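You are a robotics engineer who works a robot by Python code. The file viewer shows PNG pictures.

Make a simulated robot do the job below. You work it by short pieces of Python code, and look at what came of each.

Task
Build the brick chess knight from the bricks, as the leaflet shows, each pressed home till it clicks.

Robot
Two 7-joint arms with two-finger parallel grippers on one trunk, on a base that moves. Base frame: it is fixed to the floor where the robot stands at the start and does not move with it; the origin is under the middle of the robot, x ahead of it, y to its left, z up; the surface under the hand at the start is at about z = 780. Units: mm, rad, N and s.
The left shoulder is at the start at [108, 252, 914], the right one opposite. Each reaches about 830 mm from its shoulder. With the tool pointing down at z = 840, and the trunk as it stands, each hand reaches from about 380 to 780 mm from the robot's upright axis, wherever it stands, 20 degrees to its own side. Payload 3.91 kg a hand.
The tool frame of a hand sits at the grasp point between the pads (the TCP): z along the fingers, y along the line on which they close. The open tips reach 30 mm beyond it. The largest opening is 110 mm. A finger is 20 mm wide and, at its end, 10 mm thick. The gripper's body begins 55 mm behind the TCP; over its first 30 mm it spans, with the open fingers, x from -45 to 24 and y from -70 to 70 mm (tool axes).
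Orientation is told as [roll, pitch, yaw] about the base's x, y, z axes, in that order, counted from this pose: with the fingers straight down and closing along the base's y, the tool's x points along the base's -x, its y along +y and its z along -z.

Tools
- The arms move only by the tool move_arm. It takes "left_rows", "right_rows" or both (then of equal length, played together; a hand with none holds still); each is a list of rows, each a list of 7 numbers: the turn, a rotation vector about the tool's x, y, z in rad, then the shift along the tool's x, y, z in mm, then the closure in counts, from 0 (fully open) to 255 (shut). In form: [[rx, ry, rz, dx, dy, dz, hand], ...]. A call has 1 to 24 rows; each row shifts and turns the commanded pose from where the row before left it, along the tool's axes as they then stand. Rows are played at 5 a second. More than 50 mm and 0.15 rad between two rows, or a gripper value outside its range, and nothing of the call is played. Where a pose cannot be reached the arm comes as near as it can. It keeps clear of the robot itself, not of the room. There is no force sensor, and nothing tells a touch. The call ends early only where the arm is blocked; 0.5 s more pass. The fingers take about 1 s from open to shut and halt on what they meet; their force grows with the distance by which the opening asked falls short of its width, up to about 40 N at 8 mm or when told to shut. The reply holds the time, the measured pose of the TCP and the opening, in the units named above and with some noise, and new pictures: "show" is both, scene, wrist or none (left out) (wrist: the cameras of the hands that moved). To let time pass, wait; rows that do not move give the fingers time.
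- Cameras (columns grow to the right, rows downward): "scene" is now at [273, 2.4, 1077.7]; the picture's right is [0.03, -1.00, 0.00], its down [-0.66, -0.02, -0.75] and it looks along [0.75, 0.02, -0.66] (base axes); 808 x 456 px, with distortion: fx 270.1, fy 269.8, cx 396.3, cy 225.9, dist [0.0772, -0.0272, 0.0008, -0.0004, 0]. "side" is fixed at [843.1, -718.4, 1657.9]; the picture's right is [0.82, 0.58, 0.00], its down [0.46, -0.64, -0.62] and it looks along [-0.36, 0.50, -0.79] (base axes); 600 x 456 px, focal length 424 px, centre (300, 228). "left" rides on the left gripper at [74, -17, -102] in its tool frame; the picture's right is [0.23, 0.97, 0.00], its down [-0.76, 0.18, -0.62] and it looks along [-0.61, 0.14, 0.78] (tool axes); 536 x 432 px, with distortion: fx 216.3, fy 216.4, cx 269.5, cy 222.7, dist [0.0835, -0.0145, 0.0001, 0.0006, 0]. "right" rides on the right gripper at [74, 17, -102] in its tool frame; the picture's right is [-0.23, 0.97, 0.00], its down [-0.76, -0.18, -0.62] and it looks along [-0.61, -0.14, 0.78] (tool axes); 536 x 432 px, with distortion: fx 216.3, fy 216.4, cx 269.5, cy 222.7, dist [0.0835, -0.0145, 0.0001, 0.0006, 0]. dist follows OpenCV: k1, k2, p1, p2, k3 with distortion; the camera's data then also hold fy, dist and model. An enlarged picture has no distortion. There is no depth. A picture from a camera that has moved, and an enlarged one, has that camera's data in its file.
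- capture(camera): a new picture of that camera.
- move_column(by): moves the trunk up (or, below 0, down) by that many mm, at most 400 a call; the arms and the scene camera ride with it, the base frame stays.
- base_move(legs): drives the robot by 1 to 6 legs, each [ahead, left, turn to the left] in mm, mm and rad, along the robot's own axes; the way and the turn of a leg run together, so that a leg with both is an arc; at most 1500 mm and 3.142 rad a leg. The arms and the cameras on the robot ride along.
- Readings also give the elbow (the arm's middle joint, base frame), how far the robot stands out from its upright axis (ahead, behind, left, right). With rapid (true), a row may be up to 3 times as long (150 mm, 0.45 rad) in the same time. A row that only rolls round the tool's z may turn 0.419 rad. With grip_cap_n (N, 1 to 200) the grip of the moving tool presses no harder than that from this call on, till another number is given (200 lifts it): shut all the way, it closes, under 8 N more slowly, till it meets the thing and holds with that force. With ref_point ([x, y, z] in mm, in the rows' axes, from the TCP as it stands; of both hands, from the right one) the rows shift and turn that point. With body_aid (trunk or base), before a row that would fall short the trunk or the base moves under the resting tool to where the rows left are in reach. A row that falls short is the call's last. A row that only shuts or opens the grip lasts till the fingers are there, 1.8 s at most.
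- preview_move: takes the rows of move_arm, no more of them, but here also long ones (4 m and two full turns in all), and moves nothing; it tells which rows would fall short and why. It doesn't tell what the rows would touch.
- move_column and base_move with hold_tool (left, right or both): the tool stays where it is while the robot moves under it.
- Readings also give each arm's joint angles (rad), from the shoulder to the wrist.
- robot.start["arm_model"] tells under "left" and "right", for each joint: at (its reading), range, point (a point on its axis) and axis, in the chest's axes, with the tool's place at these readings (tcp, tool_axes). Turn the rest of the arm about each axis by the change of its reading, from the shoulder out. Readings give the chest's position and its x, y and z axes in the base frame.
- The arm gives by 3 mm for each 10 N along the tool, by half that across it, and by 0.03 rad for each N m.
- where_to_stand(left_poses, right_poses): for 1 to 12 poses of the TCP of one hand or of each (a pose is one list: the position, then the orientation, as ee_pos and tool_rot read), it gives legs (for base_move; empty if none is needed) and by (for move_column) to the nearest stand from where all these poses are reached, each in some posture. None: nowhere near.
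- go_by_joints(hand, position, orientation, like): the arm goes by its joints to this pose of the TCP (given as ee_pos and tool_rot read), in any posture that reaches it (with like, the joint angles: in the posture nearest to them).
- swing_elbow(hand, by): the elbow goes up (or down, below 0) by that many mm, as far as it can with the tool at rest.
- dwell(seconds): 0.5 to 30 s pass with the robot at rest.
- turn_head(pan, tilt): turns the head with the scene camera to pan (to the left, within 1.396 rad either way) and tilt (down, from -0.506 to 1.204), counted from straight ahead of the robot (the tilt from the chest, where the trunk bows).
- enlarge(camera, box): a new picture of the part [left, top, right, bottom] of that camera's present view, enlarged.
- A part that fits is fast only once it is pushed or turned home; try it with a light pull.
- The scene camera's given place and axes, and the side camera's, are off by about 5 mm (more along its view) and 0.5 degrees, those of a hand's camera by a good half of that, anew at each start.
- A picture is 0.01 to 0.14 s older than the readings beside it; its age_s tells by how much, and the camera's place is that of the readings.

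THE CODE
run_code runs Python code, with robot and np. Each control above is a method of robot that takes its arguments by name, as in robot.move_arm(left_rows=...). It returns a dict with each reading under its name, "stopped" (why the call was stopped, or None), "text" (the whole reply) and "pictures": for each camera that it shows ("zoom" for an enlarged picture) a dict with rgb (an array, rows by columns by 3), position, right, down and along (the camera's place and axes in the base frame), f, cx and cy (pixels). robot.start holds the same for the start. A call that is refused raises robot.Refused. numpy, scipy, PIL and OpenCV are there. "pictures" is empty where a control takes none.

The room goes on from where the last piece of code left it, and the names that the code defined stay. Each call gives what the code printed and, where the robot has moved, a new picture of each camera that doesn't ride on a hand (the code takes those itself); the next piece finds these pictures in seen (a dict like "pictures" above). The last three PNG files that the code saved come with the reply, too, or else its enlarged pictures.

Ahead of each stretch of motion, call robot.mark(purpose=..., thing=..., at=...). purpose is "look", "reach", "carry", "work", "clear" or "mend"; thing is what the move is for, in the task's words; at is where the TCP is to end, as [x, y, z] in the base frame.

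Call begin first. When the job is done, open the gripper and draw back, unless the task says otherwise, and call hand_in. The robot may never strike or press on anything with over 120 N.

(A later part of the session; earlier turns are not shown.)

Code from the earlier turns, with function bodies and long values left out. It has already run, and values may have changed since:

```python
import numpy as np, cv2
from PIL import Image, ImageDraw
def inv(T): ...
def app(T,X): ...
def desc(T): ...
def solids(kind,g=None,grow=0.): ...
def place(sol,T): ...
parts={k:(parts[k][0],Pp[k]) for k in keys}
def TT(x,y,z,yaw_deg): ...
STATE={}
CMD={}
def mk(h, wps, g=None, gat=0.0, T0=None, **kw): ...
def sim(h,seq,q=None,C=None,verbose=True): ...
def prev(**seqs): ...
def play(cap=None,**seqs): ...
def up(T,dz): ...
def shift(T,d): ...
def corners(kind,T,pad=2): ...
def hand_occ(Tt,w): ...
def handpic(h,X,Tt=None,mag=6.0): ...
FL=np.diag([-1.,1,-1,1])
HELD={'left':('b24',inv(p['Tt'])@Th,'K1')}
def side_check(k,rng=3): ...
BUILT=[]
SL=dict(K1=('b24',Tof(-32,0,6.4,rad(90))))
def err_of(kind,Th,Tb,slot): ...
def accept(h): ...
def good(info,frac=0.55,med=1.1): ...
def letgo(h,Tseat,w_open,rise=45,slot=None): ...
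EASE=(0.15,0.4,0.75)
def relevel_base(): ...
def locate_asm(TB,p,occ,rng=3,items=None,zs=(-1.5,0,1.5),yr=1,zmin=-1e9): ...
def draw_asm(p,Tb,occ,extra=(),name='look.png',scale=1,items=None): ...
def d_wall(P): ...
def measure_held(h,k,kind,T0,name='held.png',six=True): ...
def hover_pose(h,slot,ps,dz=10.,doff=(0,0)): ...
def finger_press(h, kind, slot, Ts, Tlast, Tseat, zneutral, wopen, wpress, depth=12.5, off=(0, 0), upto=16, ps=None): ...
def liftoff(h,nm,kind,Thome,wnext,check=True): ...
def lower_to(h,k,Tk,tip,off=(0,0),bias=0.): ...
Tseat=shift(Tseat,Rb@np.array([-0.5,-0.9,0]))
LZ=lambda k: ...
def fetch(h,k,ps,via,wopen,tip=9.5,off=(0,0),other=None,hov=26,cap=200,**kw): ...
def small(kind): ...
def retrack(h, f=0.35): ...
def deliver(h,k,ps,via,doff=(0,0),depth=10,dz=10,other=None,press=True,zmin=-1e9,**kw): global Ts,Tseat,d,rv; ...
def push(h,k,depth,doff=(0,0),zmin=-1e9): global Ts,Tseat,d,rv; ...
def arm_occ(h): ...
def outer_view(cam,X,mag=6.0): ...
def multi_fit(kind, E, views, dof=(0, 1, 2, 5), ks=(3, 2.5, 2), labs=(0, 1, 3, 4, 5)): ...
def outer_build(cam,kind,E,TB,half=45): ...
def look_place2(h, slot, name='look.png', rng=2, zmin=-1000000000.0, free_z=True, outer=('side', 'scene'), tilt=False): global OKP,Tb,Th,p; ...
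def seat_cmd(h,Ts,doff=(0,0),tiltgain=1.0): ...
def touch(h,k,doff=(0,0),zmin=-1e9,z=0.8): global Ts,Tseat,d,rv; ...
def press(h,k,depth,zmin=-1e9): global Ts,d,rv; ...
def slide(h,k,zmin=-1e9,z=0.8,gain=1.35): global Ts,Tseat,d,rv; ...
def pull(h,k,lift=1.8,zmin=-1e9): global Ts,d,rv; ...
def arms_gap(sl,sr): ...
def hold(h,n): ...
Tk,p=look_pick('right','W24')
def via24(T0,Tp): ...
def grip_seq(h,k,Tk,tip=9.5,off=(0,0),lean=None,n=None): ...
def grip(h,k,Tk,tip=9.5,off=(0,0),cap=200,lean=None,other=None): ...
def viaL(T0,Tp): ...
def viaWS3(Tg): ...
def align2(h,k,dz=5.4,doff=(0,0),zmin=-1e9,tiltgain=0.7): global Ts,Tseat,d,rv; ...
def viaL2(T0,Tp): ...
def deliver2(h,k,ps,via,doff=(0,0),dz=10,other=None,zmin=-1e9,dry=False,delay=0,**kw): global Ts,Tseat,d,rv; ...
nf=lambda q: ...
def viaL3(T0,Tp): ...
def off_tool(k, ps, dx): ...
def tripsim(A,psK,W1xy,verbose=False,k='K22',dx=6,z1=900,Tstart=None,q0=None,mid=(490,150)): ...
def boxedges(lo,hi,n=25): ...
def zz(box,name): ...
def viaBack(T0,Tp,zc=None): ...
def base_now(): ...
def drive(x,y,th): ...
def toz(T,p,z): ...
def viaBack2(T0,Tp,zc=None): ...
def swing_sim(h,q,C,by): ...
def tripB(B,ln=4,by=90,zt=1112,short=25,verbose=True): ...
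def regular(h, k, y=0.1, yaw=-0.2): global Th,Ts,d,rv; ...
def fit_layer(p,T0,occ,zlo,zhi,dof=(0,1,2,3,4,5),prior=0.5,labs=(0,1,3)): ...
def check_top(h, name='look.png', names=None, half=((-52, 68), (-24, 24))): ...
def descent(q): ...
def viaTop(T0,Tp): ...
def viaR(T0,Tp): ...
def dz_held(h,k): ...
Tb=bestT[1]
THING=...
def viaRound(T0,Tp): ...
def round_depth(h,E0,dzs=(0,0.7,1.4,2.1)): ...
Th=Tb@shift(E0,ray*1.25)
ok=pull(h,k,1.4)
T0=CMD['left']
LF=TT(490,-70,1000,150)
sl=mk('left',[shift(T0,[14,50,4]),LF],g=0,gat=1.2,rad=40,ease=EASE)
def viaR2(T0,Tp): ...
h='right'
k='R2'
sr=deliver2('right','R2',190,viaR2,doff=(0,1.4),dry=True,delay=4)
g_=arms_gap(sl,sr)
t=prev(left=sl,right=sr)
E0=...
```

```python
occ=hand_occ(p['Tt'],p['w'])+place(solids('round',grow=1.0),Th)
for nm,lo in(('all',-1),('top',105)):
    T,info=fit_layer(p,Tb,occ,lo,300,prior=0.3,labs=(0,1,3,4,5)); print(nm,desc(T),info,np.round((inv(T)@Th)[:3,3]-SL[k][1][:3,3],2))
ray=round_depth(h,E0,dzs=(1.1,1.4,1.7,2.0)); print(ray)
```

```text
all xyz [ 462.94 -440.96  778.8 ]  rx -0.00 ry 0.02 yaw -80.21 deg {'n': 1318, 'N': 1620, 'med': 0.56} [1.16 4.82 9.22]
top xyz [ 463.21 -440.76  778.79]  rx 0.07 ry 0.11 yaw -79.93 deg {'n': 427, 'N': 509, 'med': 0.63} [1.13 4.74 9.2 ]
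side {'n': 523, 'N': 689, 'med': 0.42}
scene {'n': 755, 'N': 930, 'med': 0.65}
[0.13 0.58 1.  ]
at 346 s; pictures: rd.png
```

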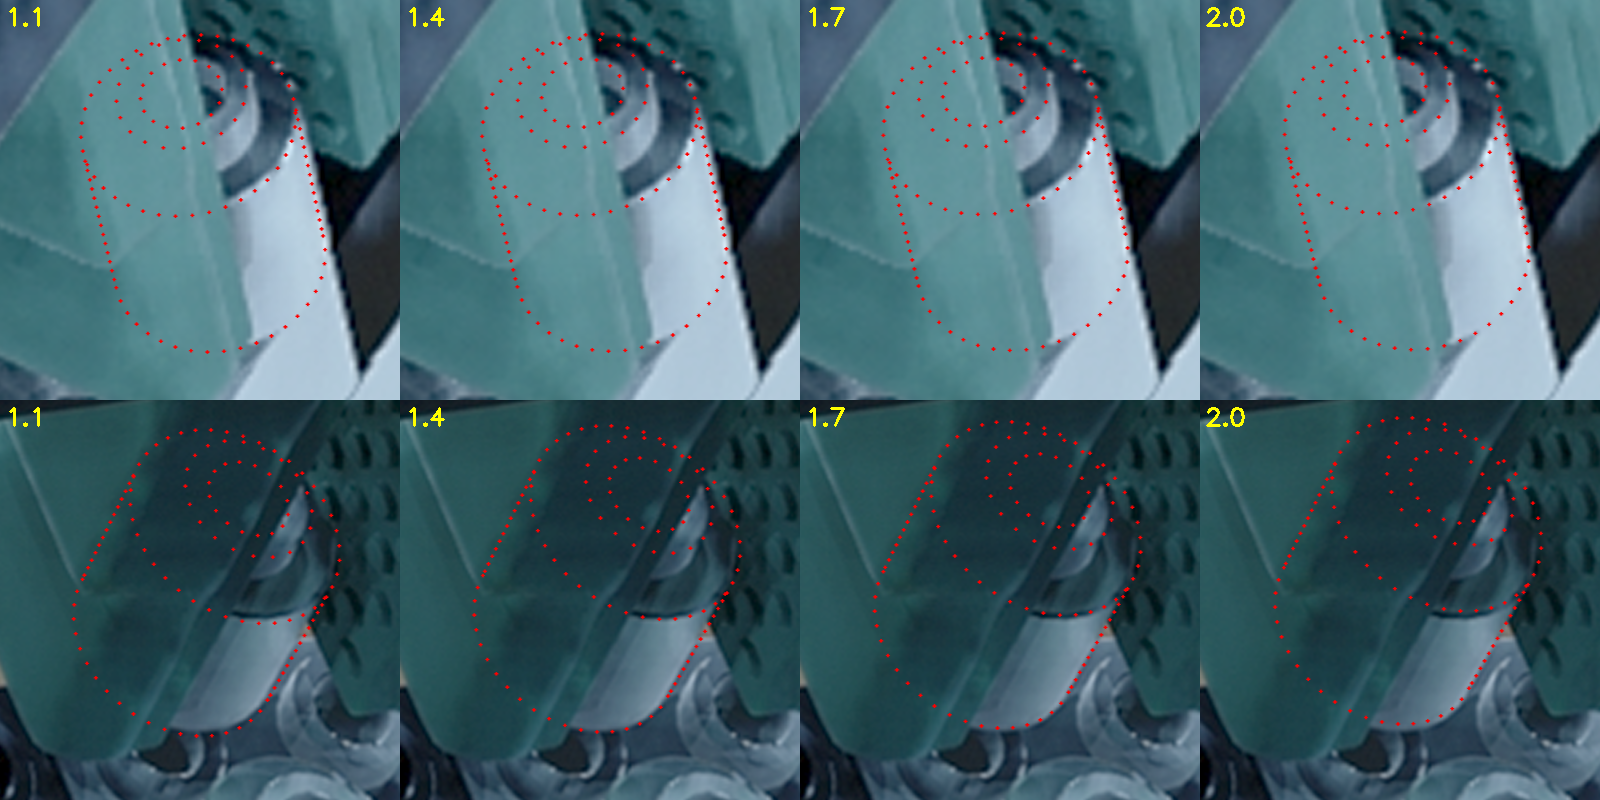

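```python
Tb,info=fit_layer(p,Tb,occ,-1,300,prior=0.3,labs=(0,1,3,4,5)); Th=Tb@shift(inv(Tb)@Th,ray*1.1); Ts,d,rv=err_of('round',Th,Tb,SL[k][1]); print(d,rv)
def look_round(h,k):
    global Th,Tb,p,OKP,Ts,d,rv
    Tt=STATE[h]; kind,Tin,nm=HELD[h]; TB=parts['BASE'][1]; T0=Tt@Tin
    X=app(TB,[[x,y,147] for x in(-50,60) for y in(-30,40)]); p=handpic(h,np.vstack([corners(kind,T0,6),X])); occ=hand_occ(Tt,p['w']); oc=occ+place(solids(kind,grow=1.0),T0)
    Tb,i2=locate_asm(TB,p,oc,rng=2); Tb,i2=fit_layer(p,Tb,oc,-1,300,prior=0.3,labs=(0,1,3,4,5)); OKP=good(i2,0.6)
    E,n=multi_fit(kind,inv(Tb)@T0,[(p,Tb,occ,1.0)],dof=[0,1],ks=(4,3,2.5,2)); Th=Tb@E
    Ts,d,rv=err_of(kind,Th,Tb,SL[k][1]); print('build',desc(Tb),i2,n,'ERR',np.round(d,2),np.round(rv,2))
    draw_asm(p,Tb,occ,[(kind,Th)],'look.png')
accept(h); Tseat=seat_cmd(h,Ts,(0,0.6),tiltgain=0.4)
play(**{h:mk(h,[up(Tseat,5.8)],v=4,ease=())}); look_round(h,k)
```

```text
[ 1.31  5.46 10.32] [-0.31 -0.13 -0.  ]
right t=346.9 stop=None [ 469.27 -431.52  971.01] rpy [  -0.1    -0.33 -169.97] w=14.4 | vs cmd [ 0.2  0.5 -0.7] [ 0.01 -0.35 -0.04] | q [ 2.18  0.66 -1.52  2.23  1.71 -1.61 -1.74] el [ 442. -740. 1146.] | clr {'self': 71}
build xyz [ 462.75 -440.54  779.19]  rx -0.06 ry 0.08 yaw -80.14 deg {'n': 1792, 'N': 2241, 'med': 0.53} [61] ERR [0.06 0.08 6.61] [-0.29 -0.19 -0.  ]
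at 347 s; pictures: scene, side, look.png
```

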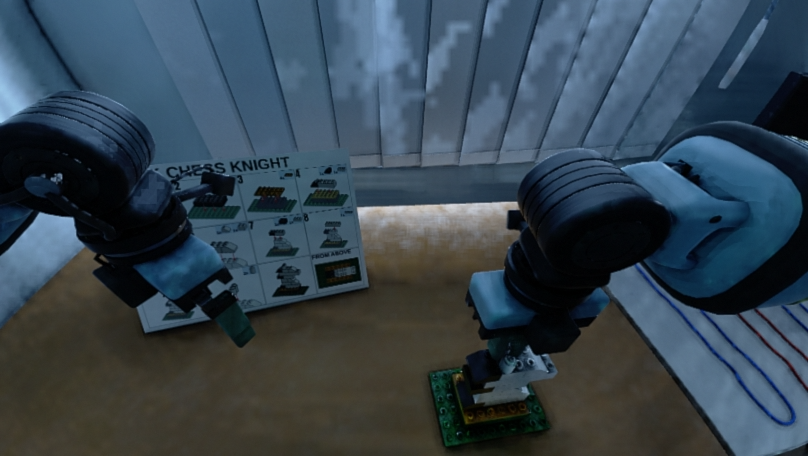

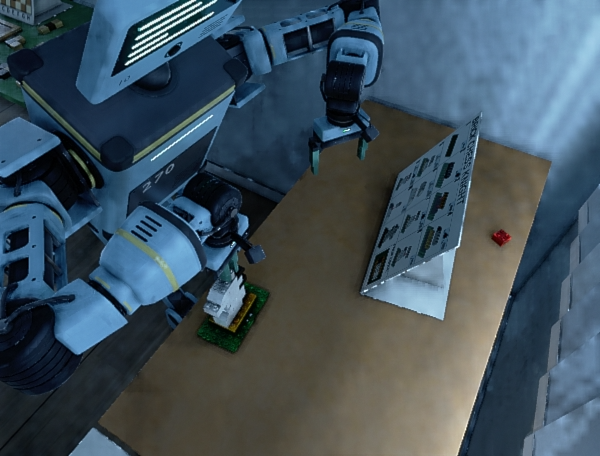

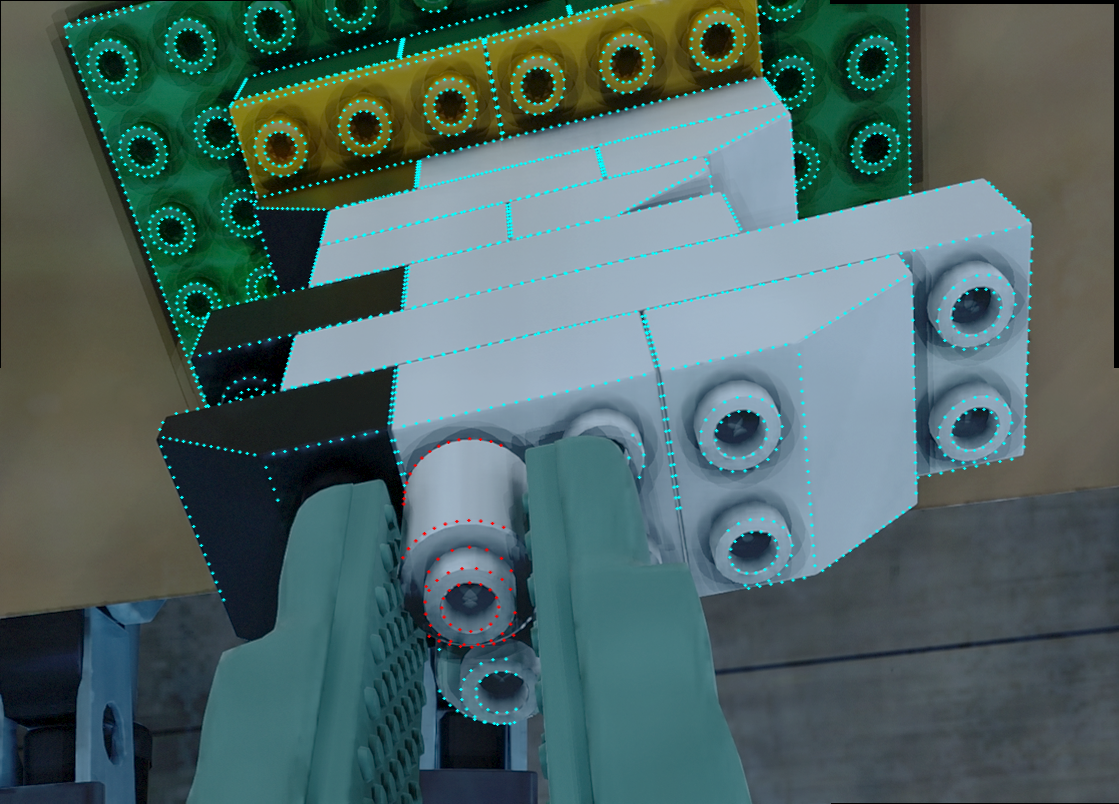

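```python
accept(h); Tseat=seat_cmd(h,Ts,(0,0.05),tiltgain=0.0)
robot.mark(purpose='work',thing=THING,at=[float(v) for v in np.round(Tseat[:3,3])])
play(**{h:[(up(Tseat,zz),255) for zz in(5.0,3.5,2.4,1.5)]}); look_round(h,k)
ok=OKP and d[2]<3.65 and np.abs(d[:2]).max()<0.55; print('touch',ok); dent=d[2]
if ok:
    accept(h); play(**{h:[(up(Tseat,zz),255) for zz in(-1.5,-4.8)]}); look_round(h,k); print('travel',dent-d[2],'deflection',STATE[h][2,3]-CMD[h][2,3])
```

```text
right t=348.0 stop=None [ 469.06 -431.81  966.25] rpy [  -0.07   -0.24 -169.95] w=14.4 | vs cmd [-0.1  0.8 -1. ] [-0.01 -0.27 -0.06] | q [ 2.17  0.66 -1.53  2.23  1.7  -1.6  -1.74] el [ 444. -738. 1142.] | clr {'self': 74}
build xyz [ 462.6  -441.03  779.1 ]  rx -0.06 ry 0.05 yaw -80.03 deg {'n': 1820, 'N': 2215, 'med': 0.57} [63] ERR [-0.03  0.08  1.95] [-0.21 -0.19  0.  ]
touch True
right t=348.9 stop=None [ 468.62 -432.02  963.9 ] rpy [  -0.17   -0.08 -170.01] w=14.4 | vs cmd [-0.5  0.9 -5. ] [ 0.08 -0.1  -0.  ] | q [ 2.21  0.66 -1.55  2.24  1.72 -1.58 -1.74] el [ 443. -736. 1144.] | clr {'self': 70}
build xyz [ 462.29 -441.3   778.67]  rx -0.05 ry 0.01 yaw -80.08 deg {'n': 1767, 'N': 2225, 'med': 0.52} [58] ERR [0.04 0.19 0.03] [-0.06 -0.05  0.  ]
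travel 1.9160735465259222 deflection 4.964923121121842
at 349 s; pictures: scene, side, look.png
```

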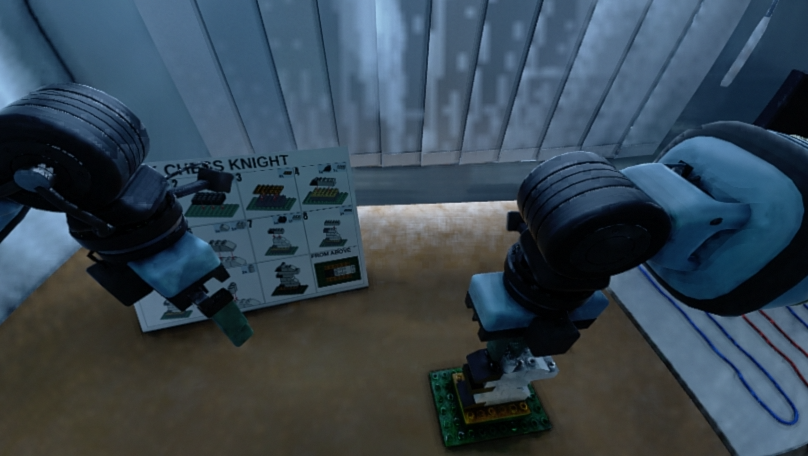

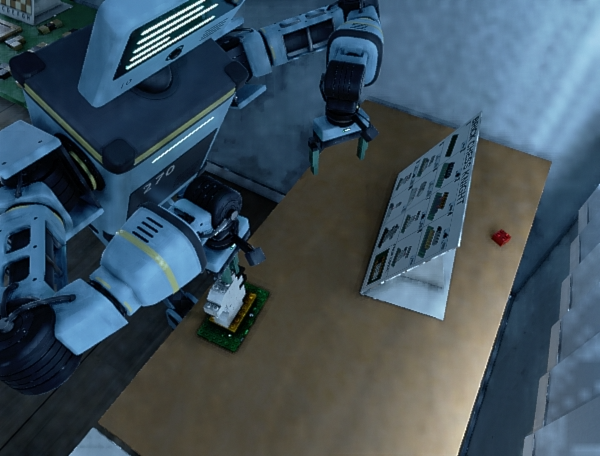

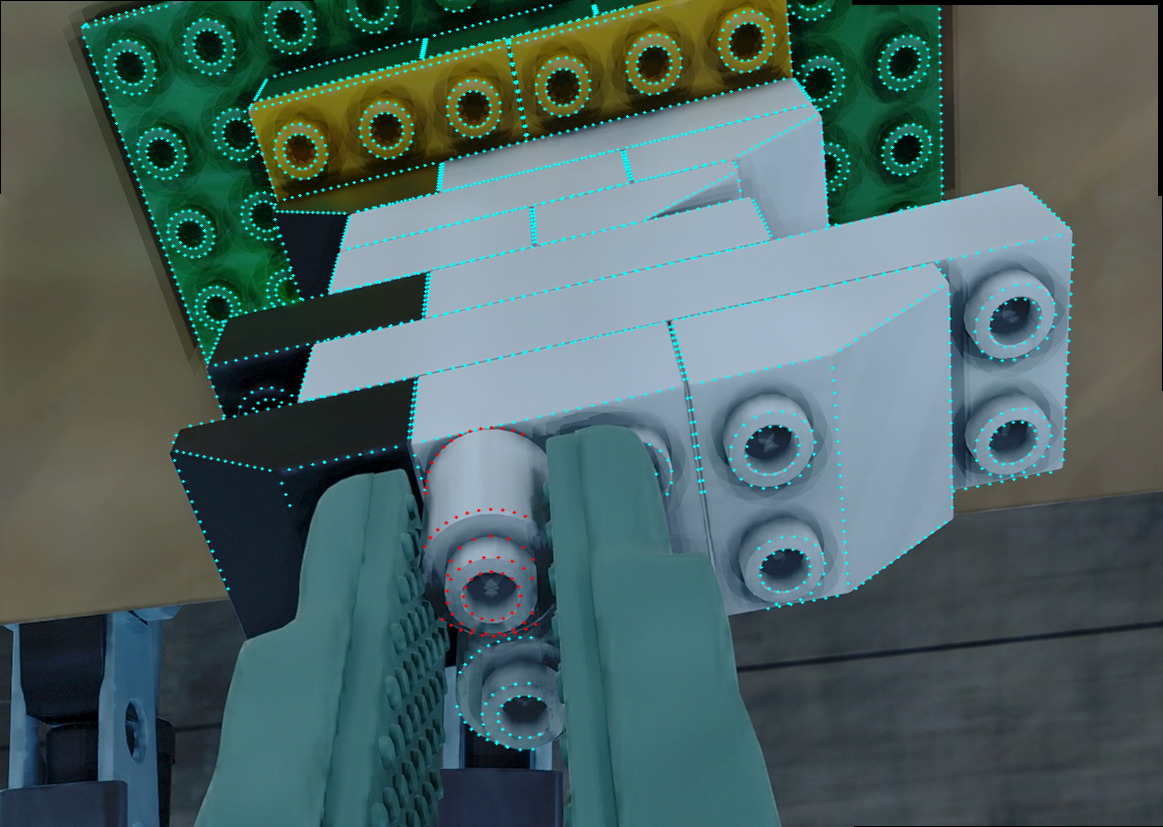

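```python
accept(h); d0=d[2]; zb=Tb[2,3]
play(**{h:[(up(Tseat,-2),255),(up(Tseat,0),255),(up(Tseat,1.5),255)]}); look_round(h,k); print('gap change',d[2]-d0,'plate rose',Tb[2,3]-zb)
if OKP and abs(d[2]-d0)<0.35:
    accept(h); letgo(h,up(Tseat,-0.4),28,rise=36); relevel_base()
    T=check_top('right',names=['KS2','W22b','WS2','W26','R1','R2'],name='top.png')
```

```text
right t=349.7 stop=None [ 469.01 -431.49  964.26] rpy [  -0.12   -0.32 -170.02] w=14.4 | vs cmd [-0.1  0.5  1. ] [ 0.04 -0.34  0.  ] | q [ 2.21  0.66 -1.55  2.24  1.72 -1.58 -1.74] el [ 445. -738. 1144.] | clr {'self': 69}
build xyz [ 462.63 -440.61  779.  ]  rx 0.00 ry 0.06 yaw -80.10 deg {'n': 1788, 'N': 2166, 'med': 0.59} [64] ERR [-0.01  0.08  0.04] [-0.35 -0.15 -0.  ]
gap change 0.013067932512285552 plate rose 0.32703333147469493
right t=351.3 stop=None [ 469.25 -431.27  999.71] rpy [  -0.01    0.38 -170.01] w=28.5 | vs cmd [ 0.2  0.3 -0.6] [-0.08  0.36 -0.01] | q [ 2.26  0.66 -1.49  2.22  1.8  -1.64 -1.74] el [ 441. -738. 1162.] | clr {'self': 52}
build xyz [ 464.18 -440.23  779.46]  rx 0.02 ry 0.00 yaw -80.06 deg {'n': 953, 'N': 1249, 'med': 0.49}
W26 dz -0.18 {'n': 208, 'N': 241, 'med': 0.39}
KS2 dz 0.06 {'n': 149, 'N': 170, 'med': 0.54}
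W22b dz -0.12 {'n': 92, 'N': 119, 'med': 0.88}
WS2 dz 0.12 {'n': 144, 'N': 191, 'med': 0.56}
R1 dz 0.07 {'n': 86, 'N': 109, 'med': 0.64}
R2 dz 0.11 {'n': 108, 'N': 124, 'med': 0.38}
at 351 s; pictures: scene, side, look.png, top.png
```

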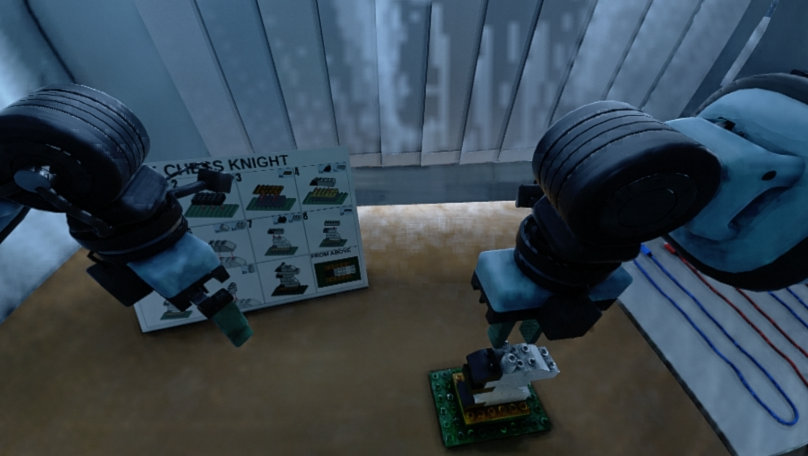

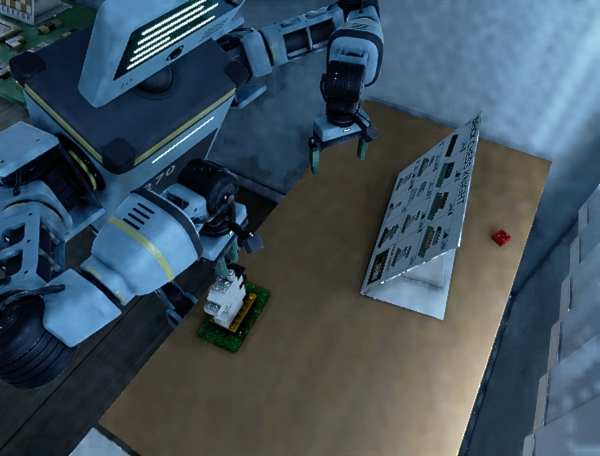

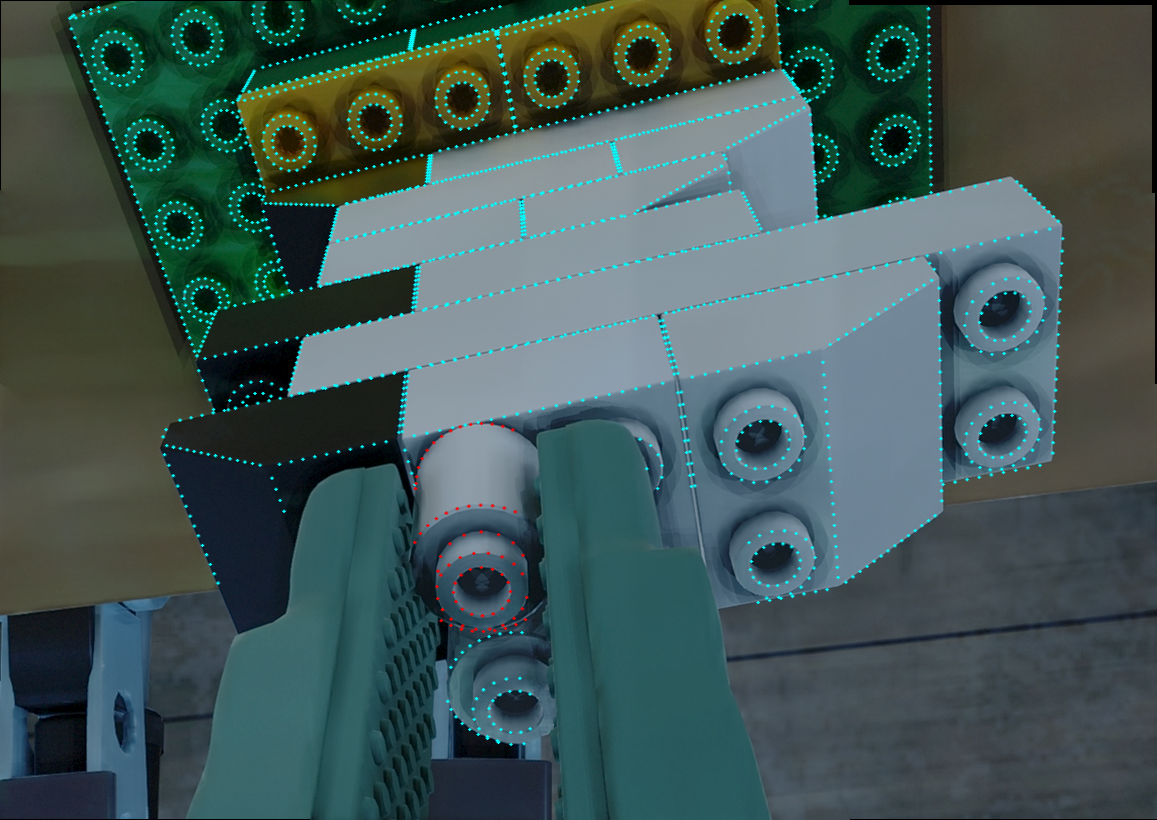

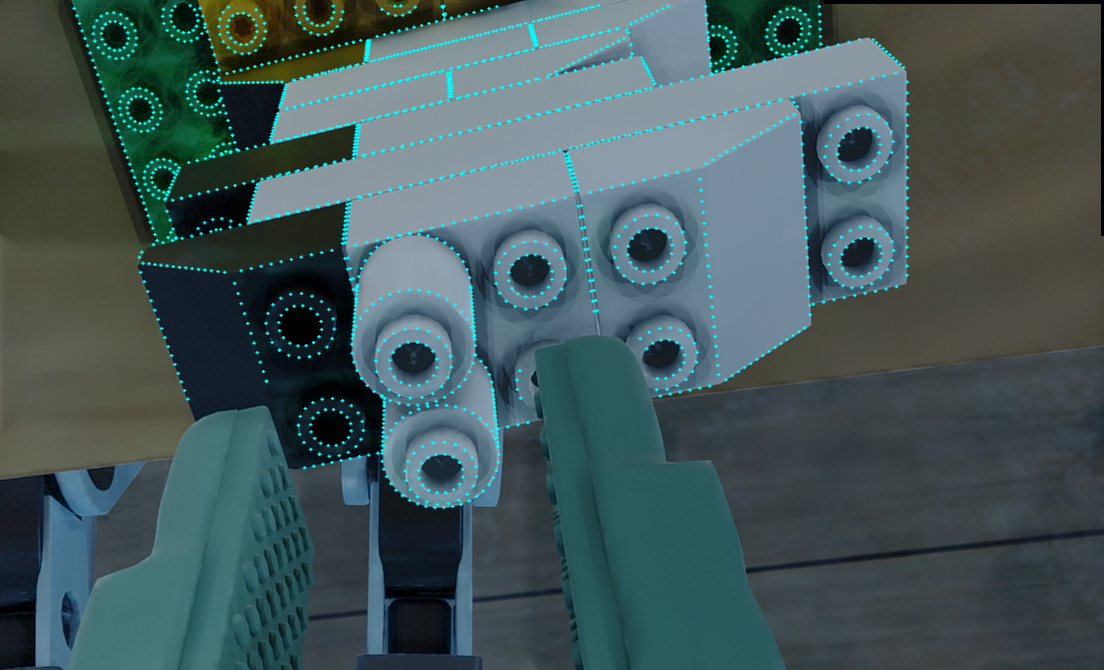

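```python
T0=CMD['right']; RF=TT(530,-690,1010,165)
sr=mk('right',[shift(T0,[22,-60,8]),RF],g=0,gat=1.1,rad=40,ease=EASE); sim('right',sr); t=prev(right=sr)
robot.mark(purpose='clear',thing='brick chess knight',at=[530.,-690.,1010.])
r=play(right=sr)
TB=parts['BASE'][1]
for cam in('scene','side'):
    z=outer_view(cam,app(TB,[[x,y,z_] for x in(-85,85) for y in(-52,52) for z_ in(0,)]+[[x,y,175] for x in(-50,66) for y in(-18,18)]),mag=6.0)
    a=((z['rgb']/255.)**0.6*255).astype(np.uint8); s=1100/max(a.shape[:2]); Image.fromarray(a).resize((int(a.shape[1]*s),int(a.shape[0]*s)),Image.BICUBIC).save('f_%s.png'%cam)
a=robot.enlarge(camera='scene',box=[255,245,375,313])['pictures']['zoom']['rgb']; Image.fromarray(((a/255.)**0.6*255).astype(np.uint8)).save('f_leaf.png')
print([n for _,_,n in BUILT],len(BUILT),list(parts))
side_check('RED')
```

```text
sim right rows 10 err 0.0 jm 0.23 {'leaf': 283, 'wall': 453, 'table': 302, 'self': 55} q [ 2.26  1.27 -1.5   1.99  1.72 -1.77 -2.15] el [ 286. -867. 1134.]
 preview: every row is in reach
right t=353.7 stop=None [ 530.43 -691.14 1010.31] rpy [ -0.09  -0.07 165.19] w=110.0 | vs cmd [ 0.7  1.  -0.3] [ 0.09 -0.07 -0.19] | q [ 2.21  1.27 -1.46  1.98  1.71 -1.78 -2.16] el [ 288. -871. 1133.] | clr {}
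['K1', 'K3', 'K2', 'Y3', 'Y4', 'Y1', 'Y2', 'KS1', 'W24', 'W23a', 'WS3', 'W22a', 'WS1', 'K22', 'W23b', 'W26', 'KS2', 'W22b', 'WS2', 'R1', 'R2'] 21 ['RED', 'BASE']
side RED xyz [884.76 112.93 777.  ]  rx 0.00 ry 0.00 yaw -21.13 deg {'n': 318, 'N': 324, 'med': 0.31, 'g': {}, 's': 0.202} moved [0. 0. 0.]
at 354 s; pictures: scene, side, f_scene.png, f_side.png, f_leaf.png
```

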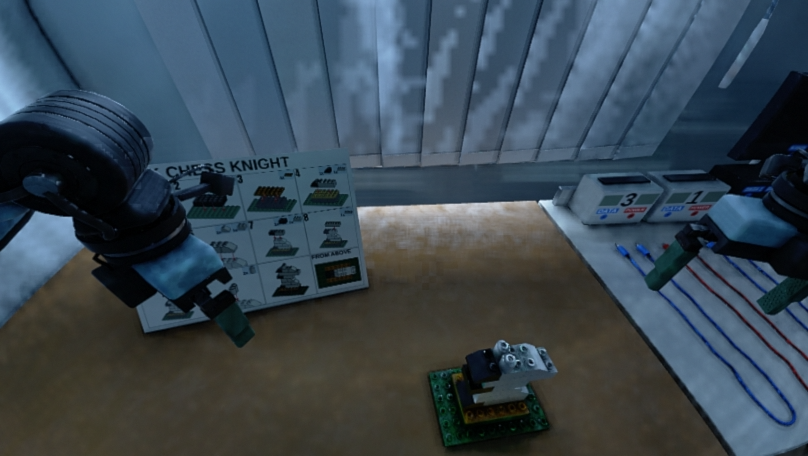

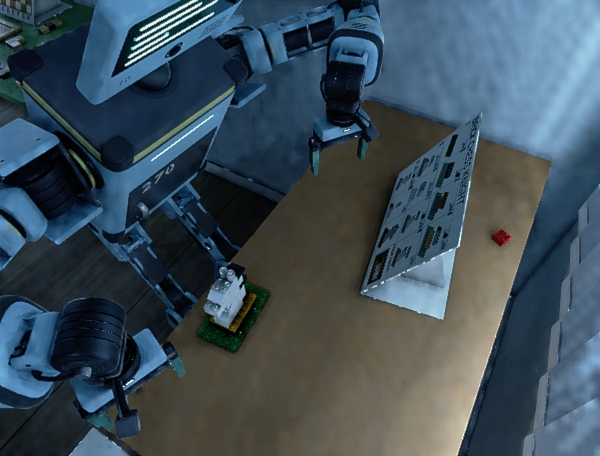

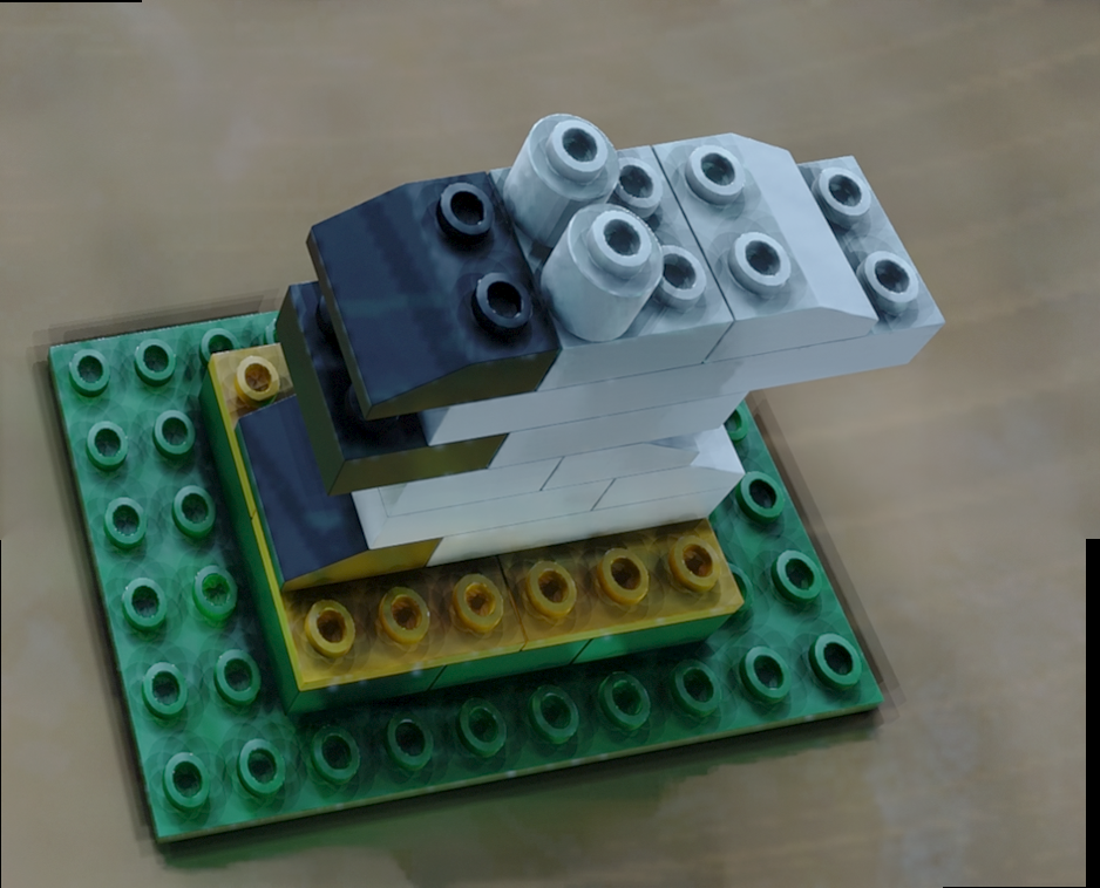

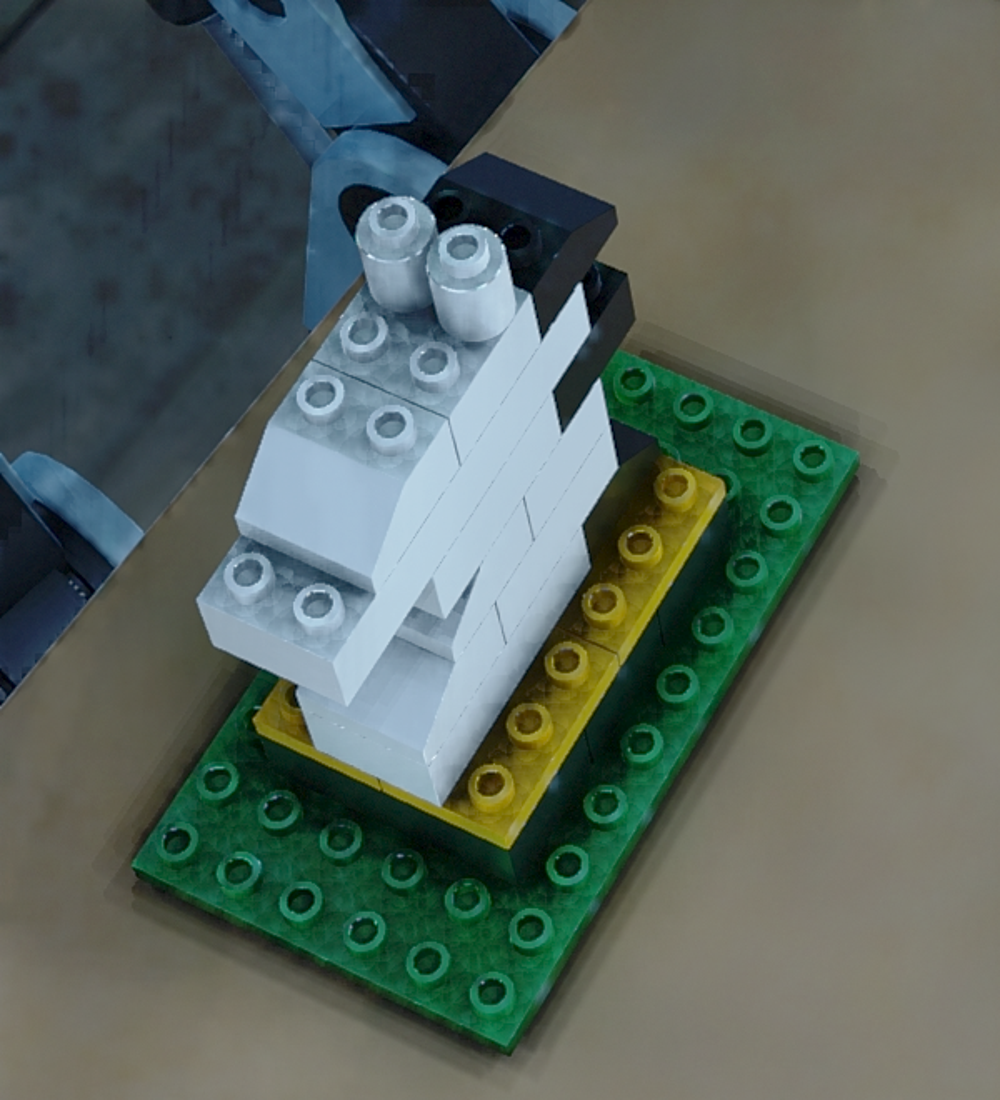

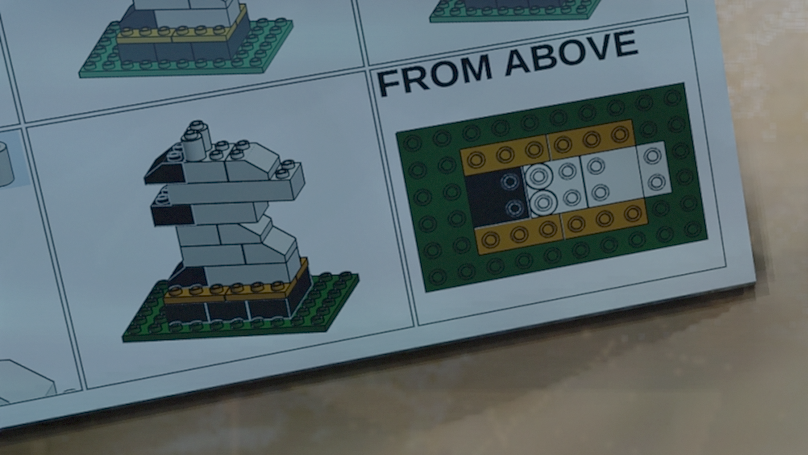

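Request:
hand_in()

```text
Handed in.
```

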